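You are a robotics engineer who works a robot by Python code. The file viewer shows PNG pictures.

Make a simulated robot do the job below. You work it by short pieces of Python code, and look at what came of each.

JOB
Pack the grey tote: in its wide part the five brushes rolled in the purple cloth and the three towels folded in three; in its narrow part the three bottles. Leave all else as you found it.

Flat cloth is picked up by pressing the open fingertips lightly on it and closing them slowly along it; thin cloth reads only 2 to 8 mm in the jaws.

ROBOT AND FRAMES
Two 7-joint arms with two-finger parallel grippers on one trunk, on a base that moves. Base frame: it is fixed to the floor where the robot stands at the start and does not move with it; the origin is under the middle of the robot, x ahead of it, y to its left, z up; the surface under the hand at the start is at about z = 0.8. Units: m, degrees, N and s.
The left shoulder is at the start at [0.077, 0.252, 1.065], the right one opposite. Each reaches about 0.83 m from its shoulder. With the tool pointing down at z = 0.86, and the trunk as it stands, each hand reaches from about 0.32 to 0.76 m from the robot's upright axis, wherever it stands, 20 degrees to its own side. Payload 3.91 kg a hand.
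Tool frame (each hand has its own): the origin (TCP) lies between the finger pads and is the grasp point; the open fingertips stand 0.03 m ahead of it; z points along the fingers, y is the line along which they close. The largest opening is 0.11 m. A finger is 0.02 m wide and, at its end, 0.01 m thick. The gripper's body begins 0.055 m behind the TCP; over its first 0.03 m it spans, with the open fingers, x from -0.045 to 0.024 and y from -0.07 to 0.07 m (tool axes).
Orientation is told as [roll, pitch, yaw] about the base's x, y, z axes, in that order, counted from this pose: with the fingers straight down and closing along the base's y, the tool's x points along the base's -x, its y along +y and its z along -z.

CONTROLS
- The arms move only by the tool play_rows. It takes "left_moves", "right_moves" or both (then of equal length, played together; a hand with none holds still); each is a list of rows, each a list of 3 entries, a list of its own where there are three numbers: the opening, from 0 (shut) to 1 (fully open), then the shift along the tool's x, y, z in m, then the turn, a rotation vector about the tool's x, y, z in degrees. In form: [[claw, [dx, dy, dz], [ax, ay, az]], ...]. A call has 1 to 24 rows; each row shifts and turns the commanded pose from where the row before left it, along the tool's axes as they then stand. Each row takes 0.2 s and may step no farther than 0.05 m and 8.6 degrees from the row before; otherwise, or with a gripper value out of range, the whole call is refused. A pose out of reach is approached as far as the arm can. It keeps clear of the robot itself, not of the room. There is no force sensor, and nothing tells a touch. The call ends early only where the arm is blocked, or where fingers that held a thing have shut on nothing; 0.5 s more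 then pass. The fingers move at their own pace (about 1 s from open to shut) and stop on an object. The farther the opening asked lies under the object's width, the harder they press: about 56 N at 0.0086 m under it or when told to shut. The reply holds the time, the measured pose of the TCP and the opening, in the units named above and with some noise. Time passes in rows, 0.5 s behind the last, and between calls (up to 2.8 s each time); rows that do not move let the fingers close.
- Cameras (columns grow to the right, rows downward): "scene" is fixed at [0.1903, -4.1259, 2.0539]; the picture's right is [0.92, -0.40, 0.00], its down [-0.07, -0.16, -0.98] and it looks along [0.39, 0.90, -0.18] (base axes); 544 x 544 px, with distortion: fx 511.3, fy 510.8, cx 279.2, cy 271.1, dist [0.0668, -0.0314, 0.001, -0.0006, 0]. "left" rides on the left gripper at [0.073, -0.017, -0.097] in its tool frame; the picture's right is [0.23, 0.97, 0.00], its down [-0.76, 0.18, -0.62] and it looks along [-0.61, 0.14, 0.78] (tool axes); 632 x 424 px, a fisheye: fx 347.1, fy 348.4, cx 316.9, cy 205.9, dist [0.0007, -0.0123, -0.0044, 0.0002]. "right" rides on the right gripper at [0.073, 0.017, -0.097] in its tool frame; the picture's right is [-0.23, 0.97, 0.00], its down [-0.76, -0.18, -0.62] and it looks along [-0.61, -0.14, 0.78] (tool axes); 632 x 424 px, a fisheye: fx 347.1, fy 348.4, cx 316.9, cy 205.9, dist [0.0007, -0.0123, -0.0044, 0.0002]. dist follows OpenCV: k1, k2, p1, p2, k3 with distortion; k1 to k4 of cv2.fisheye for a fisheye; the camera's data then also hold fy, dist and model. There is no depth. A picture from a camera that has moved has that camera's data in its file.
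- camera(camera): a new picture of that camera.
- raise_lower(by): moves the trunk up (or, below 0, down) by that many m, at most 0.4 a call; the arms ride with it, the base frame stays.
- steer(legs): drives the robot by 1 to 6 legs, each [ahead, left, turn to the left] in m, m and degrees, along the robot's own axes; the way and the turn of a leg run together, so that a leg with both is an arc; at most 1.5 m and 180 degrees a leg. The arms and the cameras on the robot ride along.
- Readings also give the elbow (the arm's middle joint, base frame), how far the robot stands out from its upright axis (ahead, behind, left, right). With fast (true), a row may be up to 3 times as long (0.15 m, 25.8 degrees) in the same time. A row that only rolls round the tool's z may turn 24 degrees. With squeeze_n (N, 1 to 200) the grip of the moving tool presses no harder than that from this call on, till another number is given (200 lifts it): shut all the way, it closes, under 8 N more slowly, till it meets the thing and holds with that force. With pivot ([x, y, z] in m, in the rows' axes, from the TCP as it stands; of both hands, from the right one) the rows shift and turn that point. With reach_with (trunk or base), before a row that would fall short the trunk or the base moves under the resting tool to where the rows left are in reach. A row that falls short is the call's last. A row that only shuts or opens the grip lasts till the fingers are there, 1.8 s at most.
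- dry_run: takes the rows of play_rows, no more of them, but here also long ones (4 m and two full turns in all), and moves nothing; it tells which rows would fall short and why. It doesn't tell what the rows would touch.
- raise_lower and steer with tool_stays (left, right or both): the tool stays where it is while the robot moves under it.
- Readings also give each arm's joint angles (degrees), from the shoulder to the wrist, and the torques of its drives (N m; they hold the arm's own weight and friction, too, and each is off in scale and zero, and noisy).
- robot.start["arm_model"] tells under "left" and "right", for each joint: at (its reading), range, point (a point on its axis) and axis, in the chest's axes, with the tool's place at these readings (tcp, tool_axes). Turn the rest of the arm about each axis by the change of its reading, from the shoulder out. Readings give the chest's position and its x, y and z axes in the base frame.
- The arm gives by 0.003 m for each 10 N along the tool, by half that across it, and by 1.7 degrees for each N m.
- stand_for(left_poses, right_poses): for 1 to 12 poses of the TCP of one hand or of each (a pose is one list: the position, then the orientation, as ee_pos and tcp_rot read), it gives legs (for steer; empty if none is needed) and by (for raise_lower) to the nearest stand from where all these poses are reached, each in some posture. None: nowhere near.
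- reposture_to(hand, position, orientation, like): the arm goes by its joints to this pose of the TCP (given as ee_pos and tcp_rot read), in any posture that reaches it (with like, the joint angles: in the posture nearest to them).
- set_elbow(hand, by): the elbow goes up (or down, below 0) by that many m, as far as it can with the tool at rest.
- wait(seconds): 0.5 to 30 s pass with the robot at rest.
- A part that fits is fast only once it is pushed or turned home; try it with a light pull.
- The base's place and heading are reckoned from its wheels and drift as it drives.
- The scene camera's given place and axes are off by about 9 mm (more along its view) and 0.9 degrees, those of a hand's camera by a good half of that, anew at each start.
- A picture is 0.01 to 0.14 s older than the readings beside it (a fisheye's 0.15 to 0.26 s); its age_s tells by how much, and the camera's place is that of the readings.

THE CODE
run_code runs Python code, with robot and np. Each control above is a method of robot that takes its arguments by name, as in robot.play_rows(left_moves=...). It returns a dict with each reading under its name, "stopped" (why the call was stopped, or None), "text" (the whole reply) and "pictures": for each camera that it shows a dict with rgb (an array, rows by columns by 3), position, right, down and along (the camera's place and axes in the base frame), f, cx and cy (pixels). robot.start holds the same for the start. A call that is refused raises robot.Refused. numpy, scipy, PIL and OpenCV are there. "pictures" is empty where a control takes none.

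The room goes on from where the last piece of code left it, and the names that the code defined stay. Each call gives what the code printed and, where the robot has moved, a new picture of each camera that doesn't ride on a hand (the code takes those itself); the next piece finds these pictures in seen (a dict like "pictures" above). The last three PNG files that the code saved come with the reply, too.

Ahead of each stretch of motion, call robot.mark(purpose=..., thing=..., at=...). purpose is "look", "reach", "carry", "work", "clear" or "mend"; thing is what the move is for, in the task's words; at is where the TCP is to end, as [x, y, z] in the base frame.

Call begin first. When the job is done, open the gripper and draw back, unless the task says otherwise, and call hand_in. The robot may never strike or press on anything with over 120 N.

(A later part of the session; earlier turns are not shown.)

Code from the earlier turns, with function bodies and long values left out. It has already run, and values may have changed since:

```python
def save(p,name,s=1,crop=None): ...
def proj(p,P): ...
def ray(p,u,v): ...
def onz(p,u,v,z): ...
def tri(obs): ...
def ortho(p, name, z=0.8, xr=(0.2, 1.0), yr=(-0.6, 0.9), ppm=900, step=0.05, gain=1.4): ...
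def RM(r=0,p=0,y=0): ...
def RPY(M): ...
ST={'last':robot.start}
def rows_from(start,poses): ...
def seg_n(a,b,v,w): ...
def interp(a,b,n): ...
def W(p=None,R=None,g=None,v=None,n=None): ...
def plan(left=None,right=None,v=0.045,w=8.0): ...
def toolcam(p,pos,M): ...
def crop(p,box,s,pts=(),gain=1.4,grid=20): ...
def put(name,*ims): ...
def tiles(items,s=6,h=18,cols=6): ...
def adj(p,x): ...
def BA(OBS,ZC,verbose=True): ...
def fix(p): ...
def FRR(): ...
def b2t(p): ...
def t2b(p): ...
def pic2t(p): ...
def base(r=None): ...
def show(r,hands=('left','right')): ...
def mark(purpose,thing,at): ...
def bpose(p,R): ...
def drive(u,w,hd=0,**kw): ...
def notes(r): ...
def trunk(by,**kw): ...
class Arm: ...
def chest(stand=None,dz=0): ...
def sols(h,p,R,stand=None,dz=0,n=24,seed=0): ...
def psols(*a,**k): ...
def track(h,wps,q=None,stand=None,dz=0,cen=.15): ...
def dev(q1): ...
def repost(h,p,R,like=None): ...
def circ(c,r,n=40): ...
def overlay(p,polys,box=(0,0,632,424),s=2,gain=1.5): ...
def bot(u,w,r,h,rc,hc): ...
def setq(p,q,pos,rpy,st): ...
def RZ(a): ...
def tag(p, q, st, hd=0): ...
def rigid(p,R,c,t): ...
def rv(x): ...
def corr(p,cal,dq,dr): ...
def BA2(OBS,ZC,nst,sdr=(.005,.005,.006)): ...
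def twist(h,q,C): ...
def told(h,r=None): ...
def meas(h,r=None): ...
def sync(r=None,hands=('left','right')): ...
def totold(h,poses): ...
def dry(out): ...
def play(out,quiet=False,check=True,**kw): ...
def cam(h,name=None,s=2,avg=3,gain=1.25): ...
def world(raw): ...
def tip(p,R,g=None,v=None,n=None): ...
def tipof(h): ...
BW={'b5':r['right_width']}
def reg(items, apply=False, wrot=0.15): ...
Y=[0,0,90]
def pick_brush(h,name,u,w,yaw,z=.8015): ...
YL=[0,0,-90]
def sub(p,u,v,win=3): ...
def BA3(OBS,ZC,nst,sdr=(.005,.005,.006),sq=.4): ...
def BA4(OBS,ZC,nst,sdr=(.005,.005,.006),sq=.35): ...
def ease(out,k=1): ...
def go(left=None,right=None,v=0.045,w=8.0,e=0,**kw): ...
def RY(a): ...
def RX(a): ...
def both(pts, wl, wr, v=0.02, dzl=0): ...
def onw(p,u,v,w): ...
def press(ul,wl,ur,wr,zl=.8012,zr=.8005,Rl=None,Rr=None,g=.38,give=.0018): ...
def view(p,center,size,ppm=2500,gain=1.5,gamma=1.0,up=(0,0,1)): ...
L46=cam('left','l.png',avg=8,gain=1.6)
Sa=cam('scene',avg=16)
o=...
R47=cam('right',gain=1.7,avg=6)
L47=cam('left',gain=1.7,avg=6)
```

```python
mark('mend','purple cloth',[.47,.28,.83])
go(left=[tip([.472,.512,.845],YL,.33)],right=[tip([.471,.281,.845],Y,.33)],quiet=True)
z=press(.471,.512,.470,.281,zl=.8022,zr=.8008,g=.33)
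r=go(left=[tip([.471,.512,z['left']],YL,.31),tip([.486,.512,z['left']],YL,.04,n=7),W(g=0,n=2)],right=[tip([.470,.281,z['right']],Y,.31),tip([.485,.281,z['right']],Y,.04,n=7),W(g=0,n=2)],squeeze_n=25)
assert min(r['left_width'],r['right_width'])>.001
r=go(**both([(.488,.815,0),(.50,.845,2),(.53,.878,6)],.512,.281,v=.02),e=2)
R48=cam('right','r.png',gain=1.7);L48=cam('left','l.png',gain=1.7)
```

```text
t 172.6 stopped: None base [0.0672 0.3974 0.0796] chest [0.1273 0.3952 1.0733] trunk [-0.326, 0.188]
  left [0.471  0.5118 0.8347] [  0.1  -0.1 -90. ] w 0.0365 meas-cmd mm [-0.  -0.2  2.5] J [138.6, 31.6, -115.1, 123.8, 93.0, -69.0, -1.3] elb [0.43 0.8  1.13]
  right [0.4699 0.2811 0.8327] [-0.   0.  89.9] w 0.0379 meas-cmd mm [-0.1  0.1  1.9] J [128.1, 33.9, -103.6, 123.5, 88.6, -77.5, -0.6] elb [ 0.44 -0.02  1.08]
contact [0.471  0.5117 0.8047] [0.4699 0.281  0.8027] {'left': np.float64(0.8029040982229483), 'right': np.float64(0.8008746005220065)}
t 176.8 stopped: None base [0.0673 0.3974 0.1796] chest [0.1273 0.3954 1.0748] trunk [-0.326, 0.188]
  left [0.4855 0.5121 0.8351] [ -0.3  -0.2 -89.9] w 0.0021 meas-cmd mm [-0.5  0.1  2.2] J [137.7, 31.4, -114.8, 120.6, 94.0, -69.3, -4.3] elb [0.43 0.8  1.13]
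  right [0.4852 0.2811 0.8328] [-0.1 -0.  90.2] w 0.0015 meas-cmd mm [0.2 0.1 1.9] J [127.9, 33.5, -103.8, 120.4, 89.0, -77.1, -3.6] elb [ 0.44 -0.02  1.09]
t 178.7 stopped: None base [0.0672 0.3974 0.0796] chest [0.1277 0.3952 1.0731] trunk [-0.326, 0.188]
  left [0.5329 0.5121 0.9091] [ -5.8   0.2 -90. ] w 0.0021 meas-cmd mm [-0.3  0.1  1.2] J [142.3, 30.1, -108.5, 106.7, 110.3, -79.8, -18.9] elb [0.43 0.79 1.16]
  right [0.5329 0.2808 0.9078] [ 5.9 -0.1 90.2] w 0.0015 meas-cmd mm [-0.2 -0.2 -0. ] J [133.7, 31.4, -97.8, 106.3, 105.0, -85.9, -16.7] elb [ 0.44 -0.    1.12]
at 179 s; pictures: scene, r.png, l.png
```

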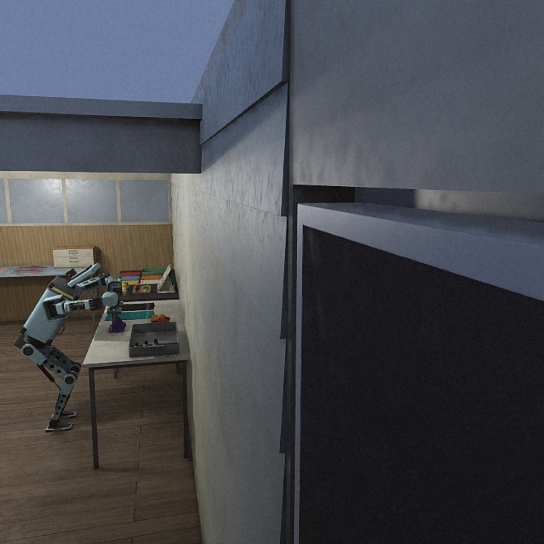

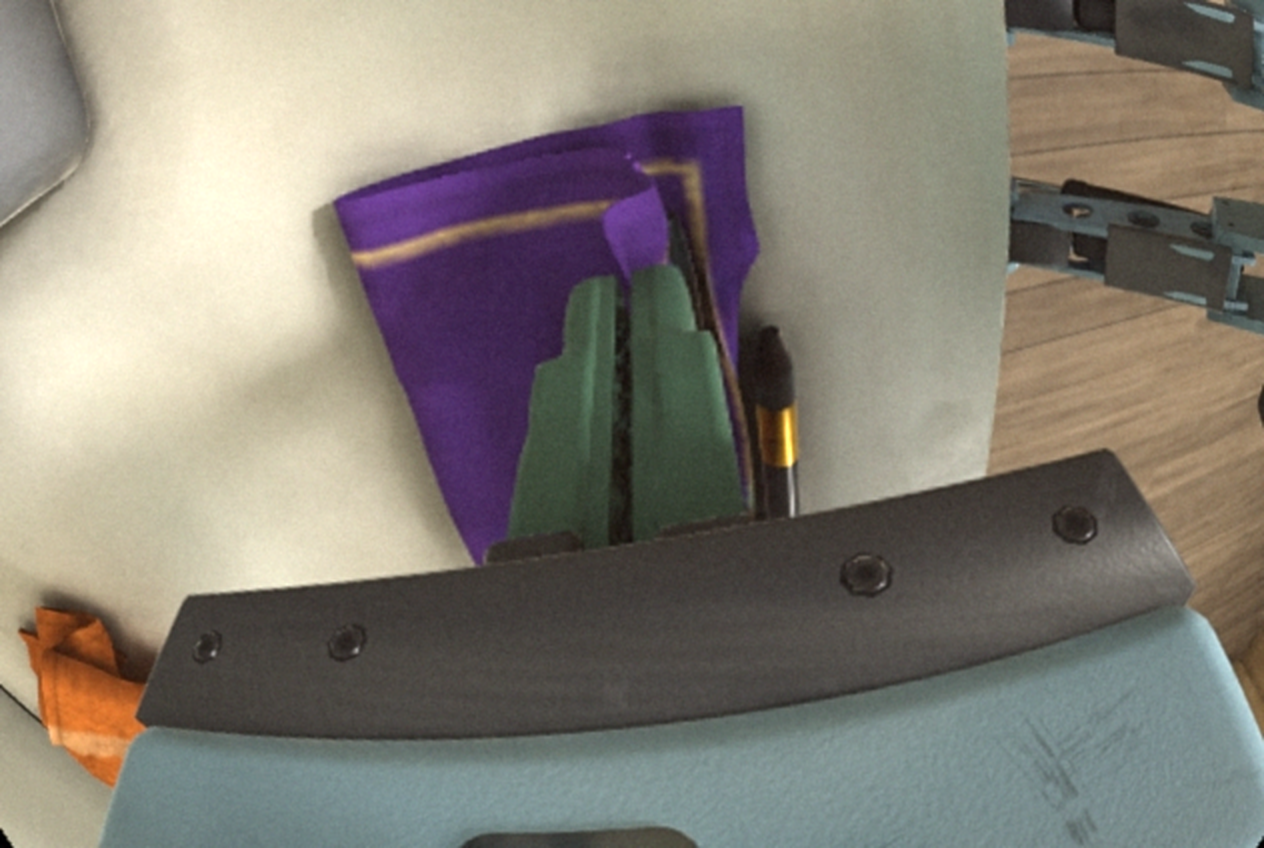

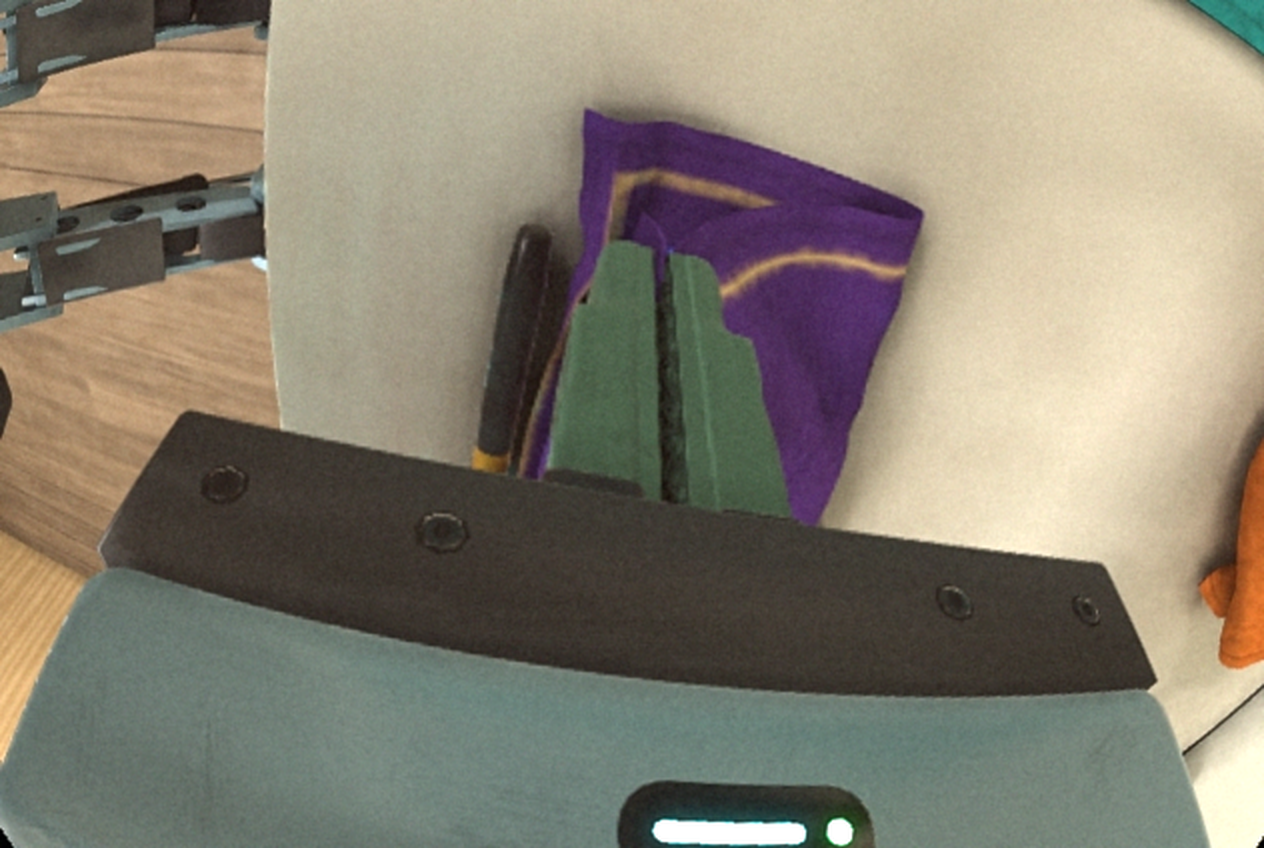

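```python
r=go(**both([(.58,.905,3),(.64,.90,0),(.70,.865,-4),(.735,.828,-8),(.745,.811,-10),(.745,.811,-10,.3,3)],.512,.281,v=.028),quiet=True)
r=go(**both([(.735,.85,-8),(.66,.90,-3),(.57,.91,0,.5)],.53,.265,v=.04),e=2);sync()
R49=cam('right','r.png',gain=1.6,avg=5);L49=cam('left','l.png',gain=1.6,avg=5)
put('b.png',ortho(L49,None,z=.808,xr=(.44,.80),yr=(.30,.60),ppm=2200,step=.02,gain=2),ortho(R49,None,z=.808,xr=(.44,.80),yr=(.20,.50),ppm=2200,step=.02,gain=2))
```

```text
t 184.8 stopped: None base [0.0673 0.3974 0.0796] chest [0.1277 0.3953 1.0726] trunk [-0.326, 0.188]
  left [0.5702 0.53   0.9402] [  0.2   0.  -90. ] w 0.0538 meas-cmd mm [0.2 0.  0.2] J [145.7, 31.8, -108.2, 103.1, 108.2, -80.7, -23.4] elb [0.42 0.8  1.17]
  right [0.5702 0.2641 0.9397] [ 0.1  0.1 90.1] w 0.0535 meas-cmd mm [ 0.2 -0.9 -0.3] J [137.3, 32.5, -97.2, 102.3, 103.0, -87.1, -21.2] elb [ 0.43 -0.01  1.14]
at 185 s; pictures: scene, r.png, l.png, b.png
```

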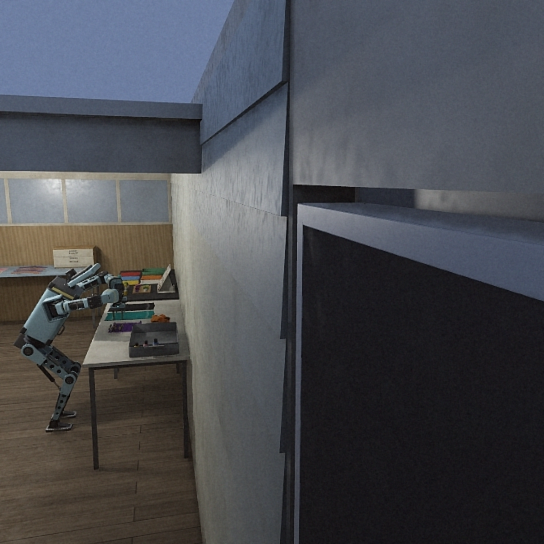

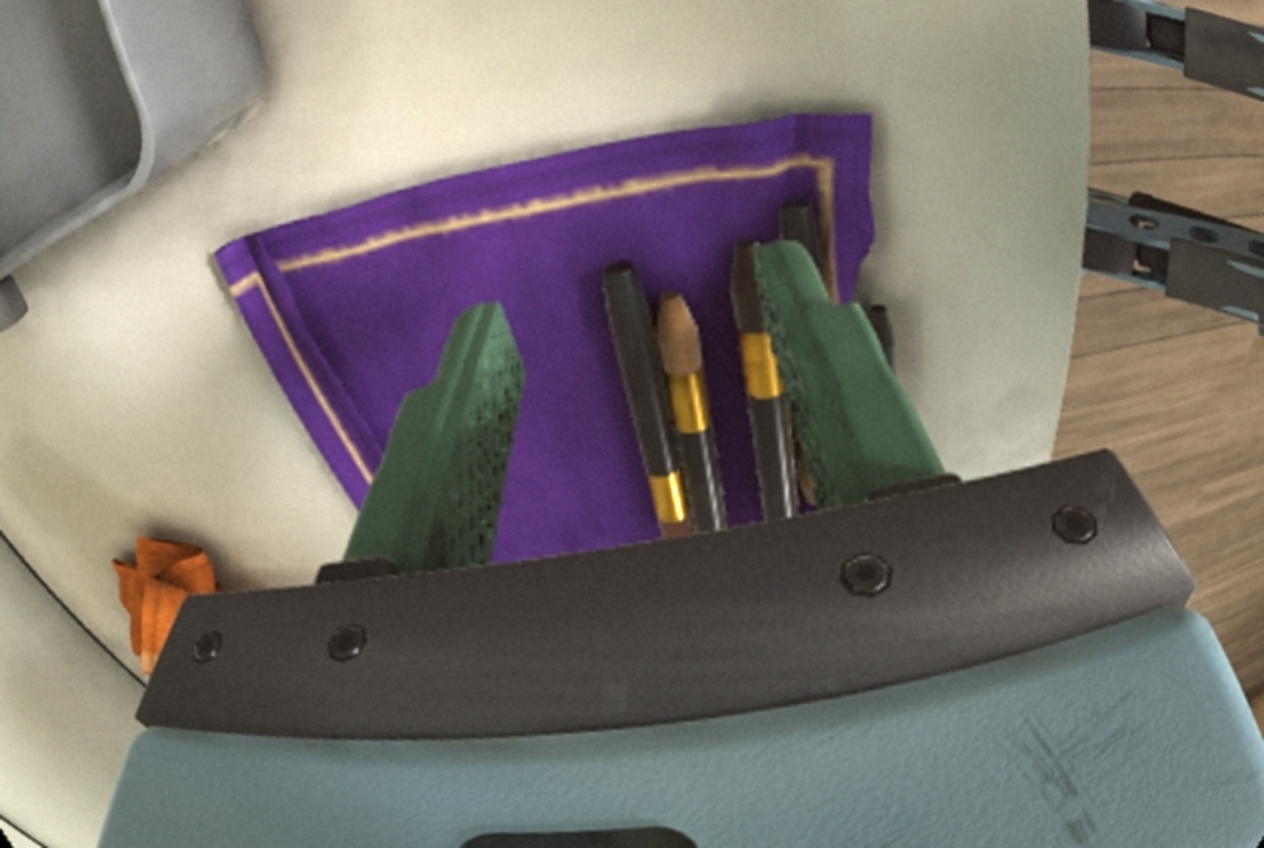

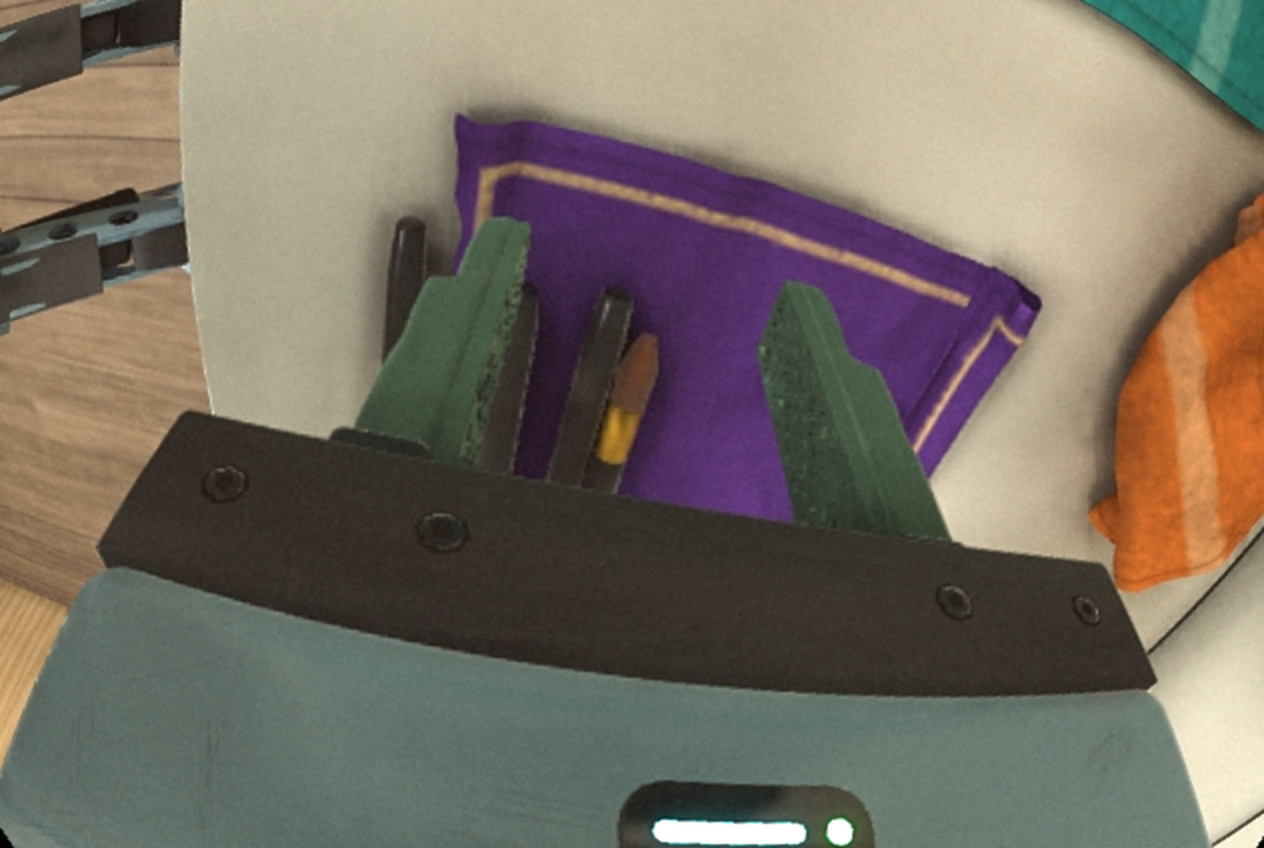

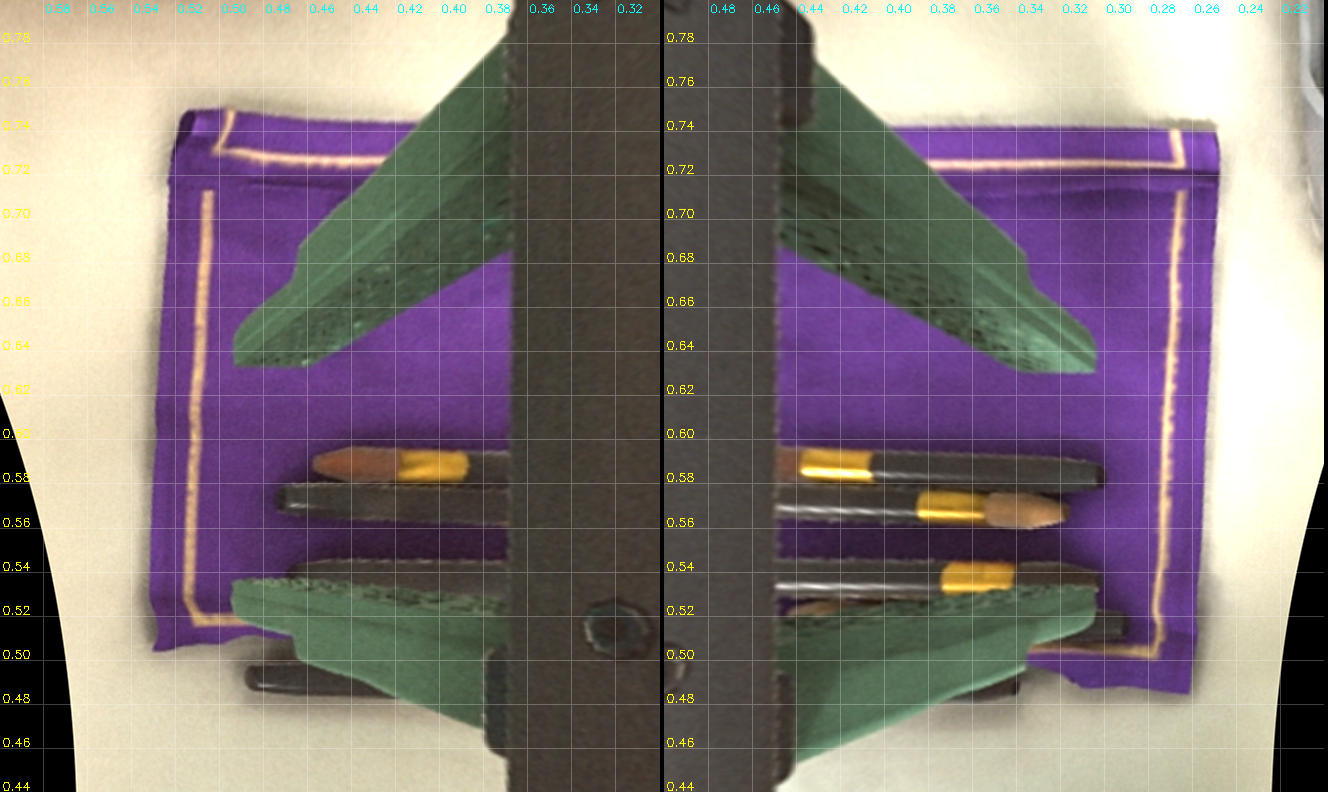

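```python
Y8=[0,0,88];YL8=[0,0,-92]
mark('mend','brushes',tip([.5785,.387,.805],Y8)['p'])
o=plan(right=[tip([.576,.36,.87],Y8,.35),tip([.5785,.387,.84],Y8,.35,v=.03)],left=[tip([.65,.57,.895],YL8,.35),tip([.70,.57,.88],YL8,.35)])
play(ease(o,2));sync()
R50=cam('right');L50=cam('left',avg=6)
put('b.png',ortho(R50,None,z=.81,xr=(.45,.68),yr=(.28,.50),ppm=3000,step=.02,gain=2),crop(L50,(180,40,560,280),2,gain=2.2))
```

```text
t 186.4 stopped: None base [0.0672 0.3974 0.0796] chest [0.1274 0.3952 1.0748] trunk [-0.326, 0.188]
  left [0.6998 0.5697 0.91  ] [ -0.4  -0.1 -91.8] w 0.0386 meas-cmd mm [-0.2 -0.3 -0. ] J [135.8, 23.4, -108.4, 68.4, 107.0, -83.4, -49.9] elb [0.45 0.75 1.13]
  right [0.5787 0.3872 0.8696] [ 0.2 -0.2 87.9] w 0.0389 meas-cmd mm [ 0.2  0.2 -0.4] J [129.1, 12.4, -99.4, 88.9, 97.8, -80.9, -12.5] elb [0.47 0.1  1.1 ]
at 186 s; pictures: scene, b.png
```

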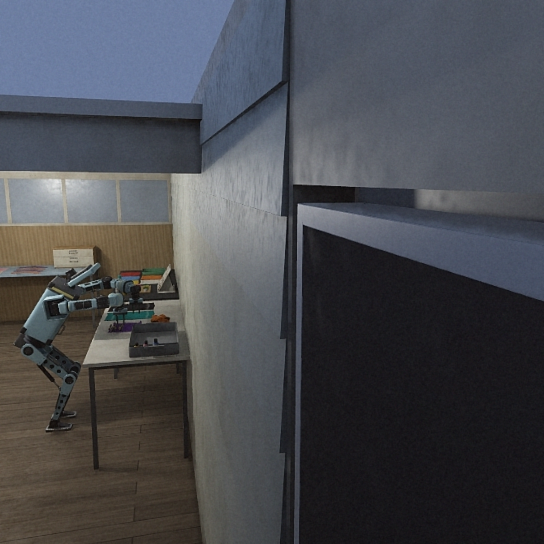

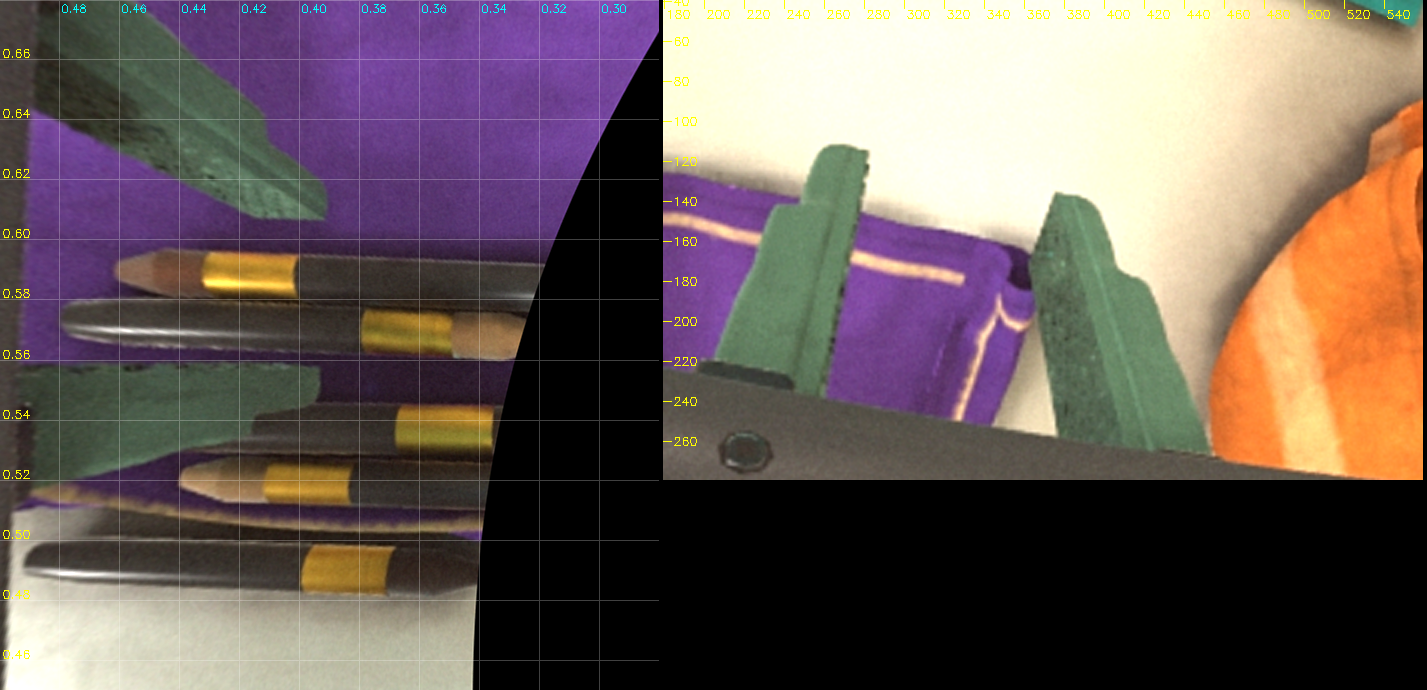

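```python
mark('mend','purple cloth',[.725,.285,.835])
r=drive(0.135,0.395,0,tool_stays='left')
go(left=[tip([.724,.53,.86],YL8,.15),tip([.728,.497,.83],YL8,0,v=.03)],right=[tip([.70,.31,.85],Y8,.15),tip([.724,.285,.83],Y8,0,v=.03)],e=2,quiet=True);sync()
R51=cam('right');L51=cam('left')
put('b.png',ortho(L51,None,z=.805,xr=(.62,.80),yr=(.38,.58),ppm=3000,step=.02,gain=2),ortho(R51,None,z=.805,xr=(.62,.80),yr=(.22,.42),ppm=3000,step=.02,gain=2))
show(ST['last'])
```

```text
t 188.5 stopped: None base [ 0.1352  0.3914 -0.3204] chest [0.1937 0.3929 1.0735] trunk [-0.326, 0.189]
  left [0.6979 0.5703 0.9103] [ -0.3  -0.  -91.9] w 0.0386 meas-cmd mm [0. 0. 0.] J [139.9, 32.5, -109.4, 90.2, 105.5, -80.9, -37.9] elb [0.5  0.8  1.14]
  right [0.6454 0.3842 0.87  ] [ 0.2 -0.2 87.8] w 0.0389 meas-cmd mm [0. 0. 0.] J [129.2, 12.5, -99.3, 88.9, 97.9, -81.0, -12.5] elb [0.54 0.1  1.1 ]
t 190.3 stopped: None base [ 0.1354  0.3915 -0.3204] chest [0.1945 0.393  1.0732] trunk [-0.326, 0.189]
  left [0.7286 0.4966 0.8594] [ -0.    0.1 -91.8] w 0.0 meas-cmd mm [0. 0. 0.] J [132.5, 19.2, -108.8, 77.3, 103.2, -77.6, -36.7] elb [0.53 0.73 1.11]
  right [0.7243 0.2847 0.8594] [ 0.2  0.  88. ] w 0.0 meas-cmd mm [0. 0. 0.] J [127.5, 21.0, -100.3, 78.3, 97.3, -81.6, -31.7] elb [0.53 0.05 1.09]
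at 190 s; pictures: scene, b.png
```

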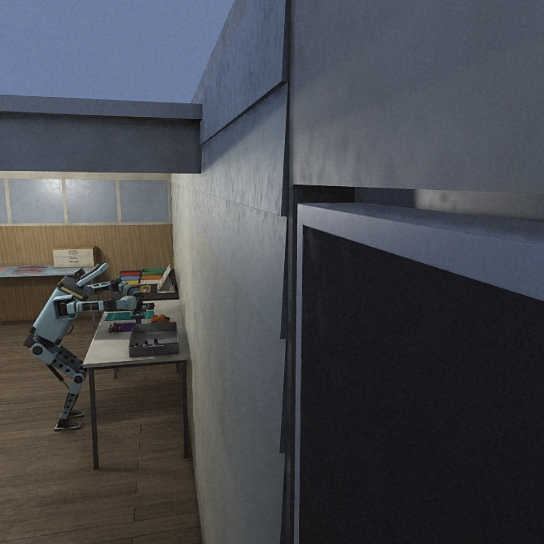

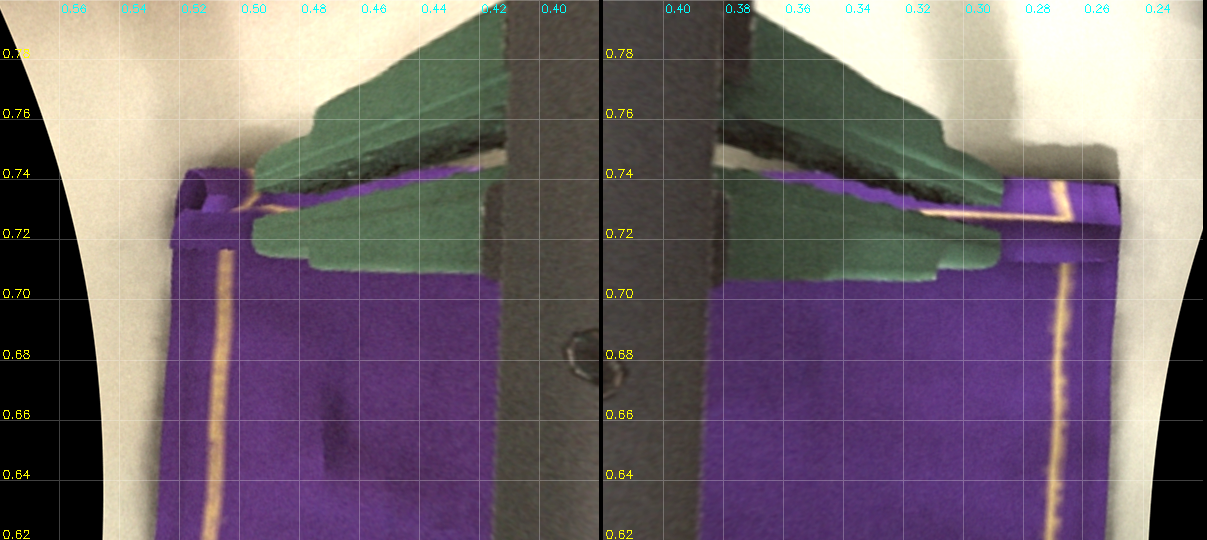

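```python
r=go(left=[tip([.721,.497,.815],YL8,v=.02),tip([.721,.497,.8042],YL8,v=.006)],right=[tip([.717,.285,.815],Y8,v=.02),tip([.717,.285,.8022],Y8,v=.006)])
zl=tipof('left')[2]-.0013;zr=tipof('right')[2]-.0013;print(zl,zr)
r=go(left=[tip([.781,.495,zl],YL8,v=.012)],right=[tip([.777,.283,zr],Y8,v=.012)],e=1)
R52=cam('right','r.png',gain=1.7);L52=cam('left','l.png',gain=1.7)
put('b.png',ortho(L52,None,z=.805,xr=(.56,.86),yr=(.38,.58),ppm=2400,step=.02,gain=2),ortho(R52,None,z=.805,xr=(.56,.86),yr=(.22,.42),ppm=2400,step=.02,gain=2))
```

```text
t 191.5 stopped: None base [ 0.1353  0.3915 -0.3204] chest [0.1942 0.3929 1.0739] trunk [-0.326, 0.189]
  left [0.7204 0.4976 0.8358] [  0.1   0.1 -92.3] w 0.0 meas-cmd mm [-0.6  0.6  1.6] J [131.2, 19.7, -110.8, 79.4, 102.1, -74.5, -35.6] elb [0.53 0.73 1.1 ]
  right [0.7173 0.2855 0.8334] [-0.3  0.1 88. ] w 0.0 meas-cmd mm [0.3 0.5 1.2] J [125.2, 21.5, -101.3, 80.3, 94.7, -79.1, -29.8] elb [0.53 0.05 1.07]
0.8045055485588162 0.802121464100505
t 193.2 stopped: None base [ 0.1353  0.3915 -0.3204] chest [0.1941 0.3928 1.0738] trunk [-0.326, 0.189]
  left [0.7806 0.4955 0.8358] [ -0.1  -0.1 -92.4] w 0.0 meas-cmd mm [-0.4  0.5  1.3] J [127.0, 11.8, -107.8, 57.7, 103.4, -78.6, -48.4] elb [0.54 0.68 1.08]
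  right [0.7767 0.2834 0.8335] [-0.2 -0.  88. ] w 0.0 meas-cmd mm [-0.3  0.4  1.4] J [122.8, 13.9, -99.1, 59.8, 95.6, -81.2, -42.6] elb [0.54 0.09 1.06]
at 193 s; pictures: scene, r.png, l.png, b.png
```

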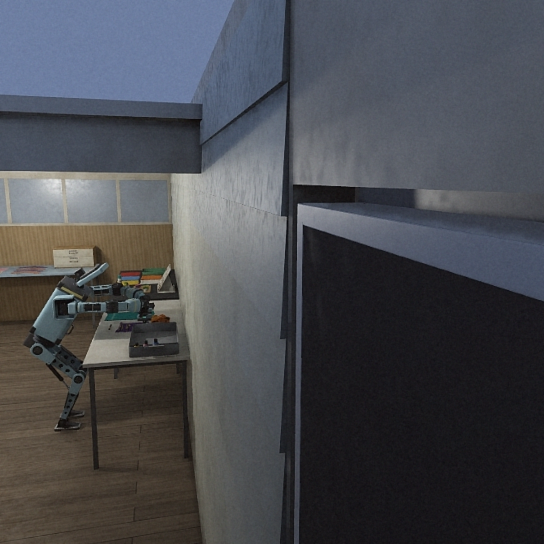

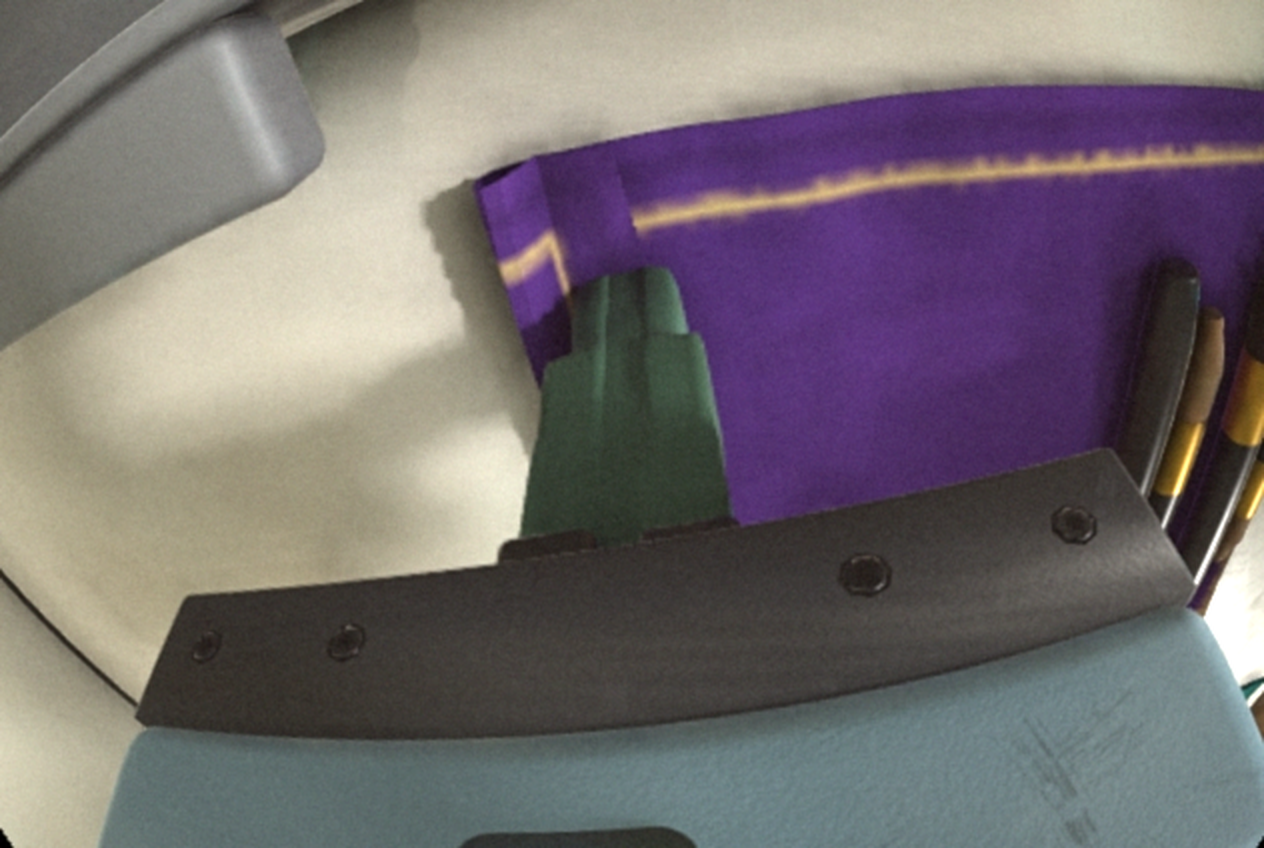

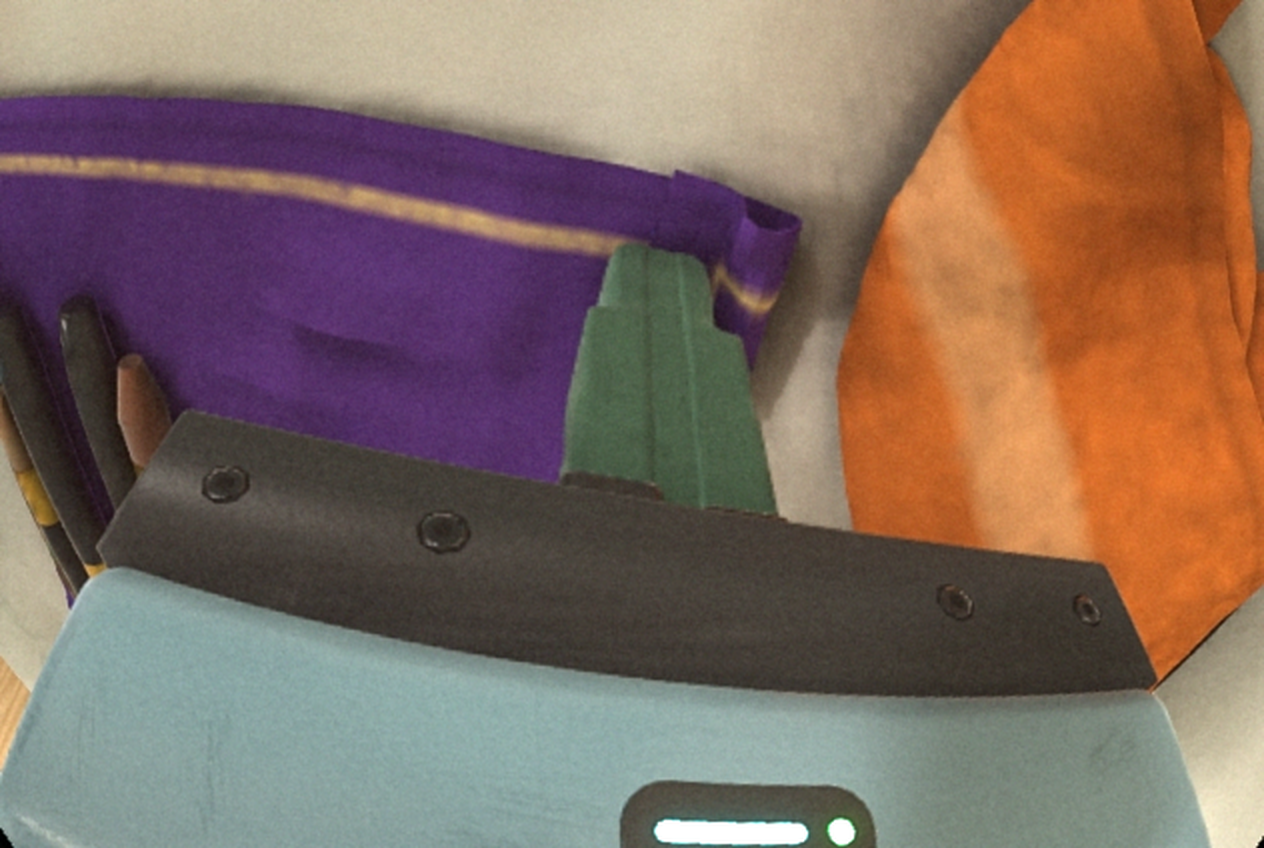

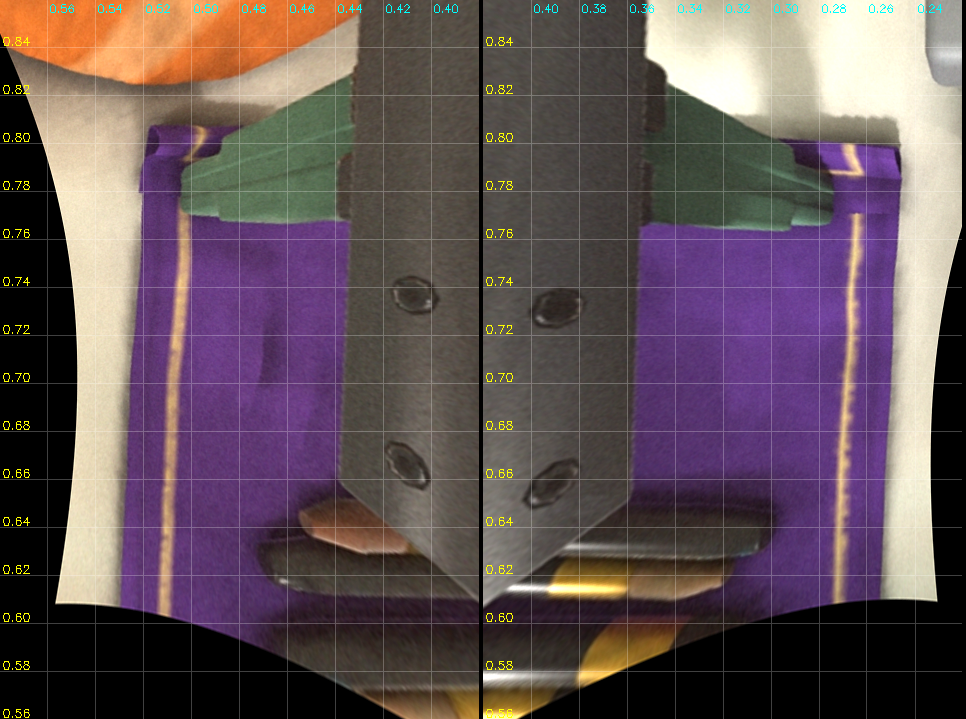

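```python
mark('mend','brushes',tip([.49,.415,.802],Y)['p'])
go(left=[tip([.778,.497,.835],YL8,0,v=.02),tip([.70,.56,.90],YL8,.3),tip([.62,.60,.90],YL8,.5)],right=[tip([.775,.283,.835],Y8,0,v=.02),tip([.68,.31,.885],Y8,.2),tip([.56,.36,.885],Y8,.35)],e=2,quiet=True);sync()
R53=cam('right','r.png',avg=5,gain=1.6);L53=cam('left','l.png',avg=5,gain=1.6)
put('b.png',ortho(L53,None,z=.808,xr=(.46,.84),yr=(.34,.60),ppm=2200,step=.02,gain=2),ortho(R53,None,z=.808,xr=(.46,.84),yr=(.24,.58),ppm=2200,step=.02,gain=2))
```

```text
at 196 s; pictures: scene, r.png, l.png, b.png
```

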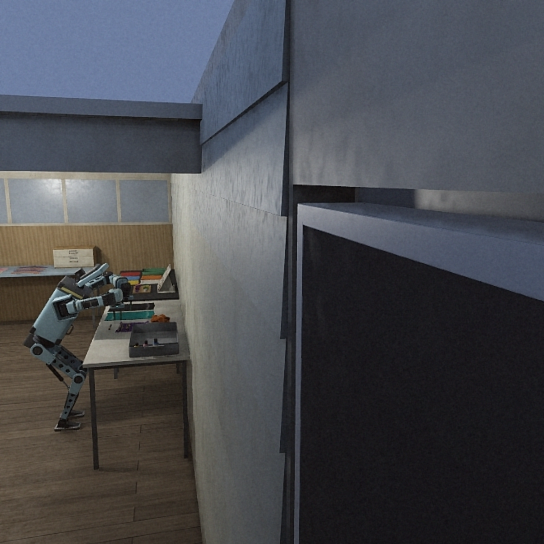

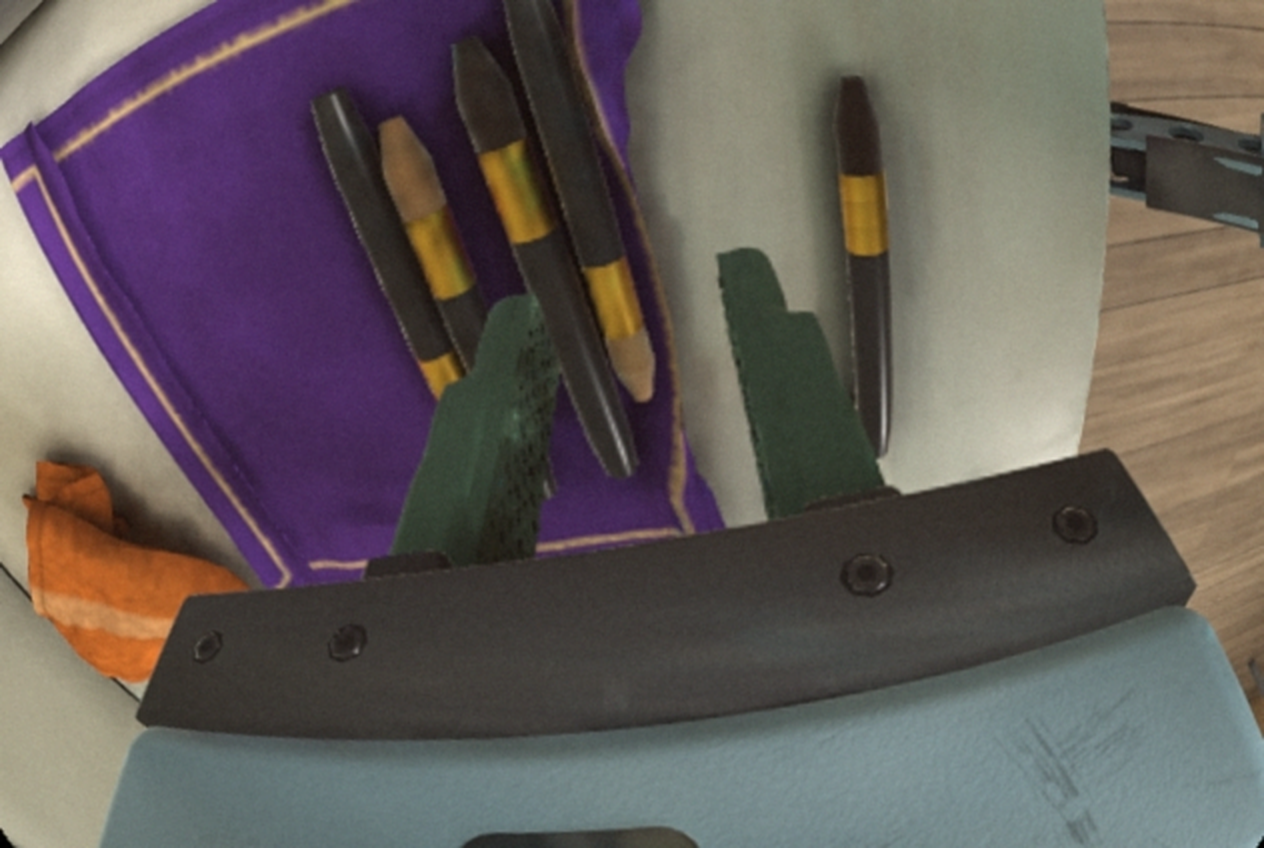

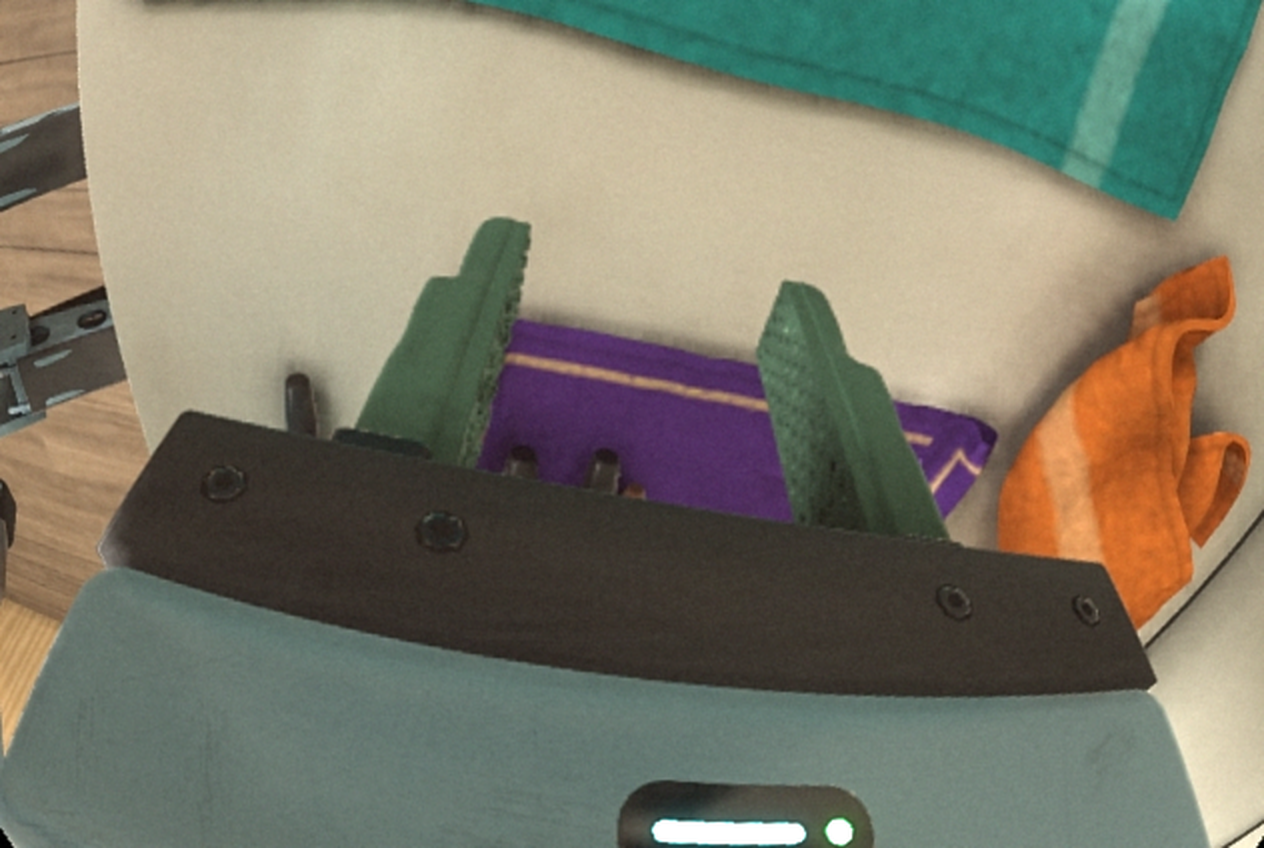

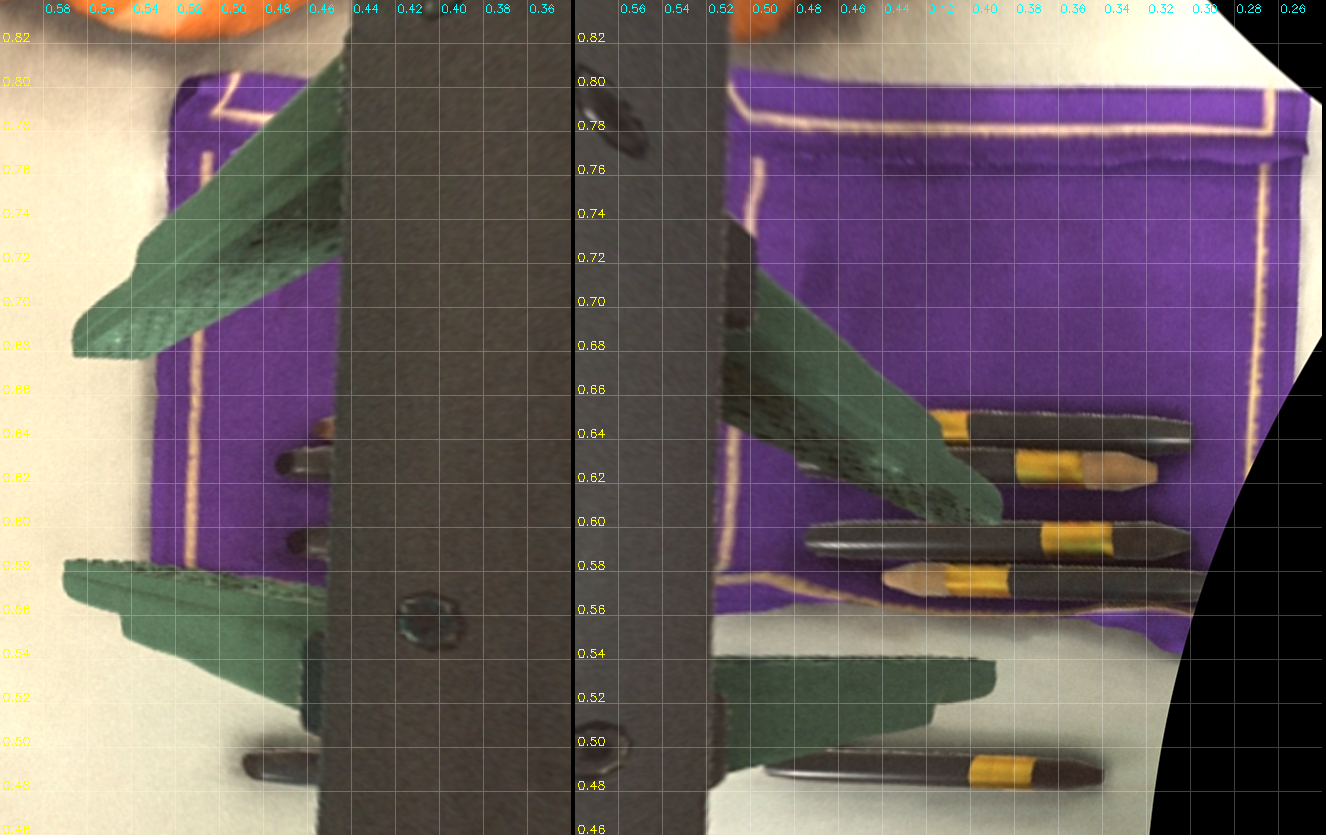

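```python
go(right=[tip([.497,.41,.855],Y8,.34)],quiet=True)
pick_brush('right','b2',.490,.418,88.5,z=.8025)
go(right=[tip([.495,.416,.835],Y8,v=.03),tip([.54,.41,.855],Y8),tip([.66,.392,.85],Y8),tip([.6745,.39,.83],Y8,v=.03),tip([.6745,.39,.8058],Y8,v=.012)])
go(right=[W(g=(BW['b2']+.005)/.11)],quiet=True)
mark('mend','purple cloth',tip([.56,.275,.80],Y8)['p'])
go(right=[tip([.6745,.388,.835],Y8,v=.03),tip([.62,.32,.865],Y8,.38),tip([.562,.275,.845],Y8,.38)],left=[tip([.61,.58,.89],YL8,.4),tip([.59,.54,.87],YL8,.38),tip([.572,.515,.845],YL8,.38)],e=2);sync()
R54=cam('right',avg=5);L54=cam('left',avg=5)
put('r.png',crop(L54,(180,20,560,280),2,gain=2.2),crop(R54,(80,20,440,280),2,gain=2.2))
put('b.png',ortho(L54,None,z=.805,xr=(.50,.72),yr=(.38,.58),ppm=3000,step=.02,gain=2),ortho(R54,None,z=.805,xr=(.50,.72),yr=(.22,.42),ppm=3000,step=.02,gain=2))
```

```text
t 199.1 stopped: None base [ 0.1353  0.3915 -0.3204] chest [0.1948 0.393  1.0734] trunk [-0.326, 0.189]
  right [0.4895 0.4178 0.8327] [ 0.2  0.  88.7] w 0.0148 meas-cmd mm [-0.5 -0.2  0.2] J [128.6, 8.0, -102.4, 114.7, 91.6, -75.7, 17.1] elb [0.54 0.12 1.09]
tip [0.4894 0.4178 0.8027]
t 201.8 stopped: None base [ 0.1354  0.3915 -0.3204] chest [0.1946 0.393  1.0742] trunk [-0.326, 0.189]
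  right [0.6744 0.3905 0.835 ] [ 0.2 -0.1 88.2] w 0.0147 meas-cmd mm [-0.1  0.5 -0.8] J [125.4, 9.1, -101.0, 80.1, 95.8, -78.9, -18.1] elb [0.54 0.12 1.08]
t 204.2 stopped: None base [ 0.1354  0.3915 -0.3204] chest [0.1946 0.393  1.074 ] trunk [-0.326, 0.189]
  left [0.5723 0.5148 0.8754] [ -0.1  -0.1 -91.9] w 0.0423 meas-cmd mm [ 0.3 -0.2  0.4] J [140.5, 33.2, -110.6, 117.7, 99.5, -74.1, -11.4] elb [0.49 0.8  1.15]
  right [0.5623 0.275  0.8743] [ 0.5 -0.1 88.3] w 0.0423 meas-cmd mm [ 0.3 -0.  -0.7] J [132.6, 34.3, -101.2, 118.8, 95.9, -79.9, -5.1] elb [ 0.5  -0.02  1.11]
at 204 s; pictures: scene, r.png, b.png
```

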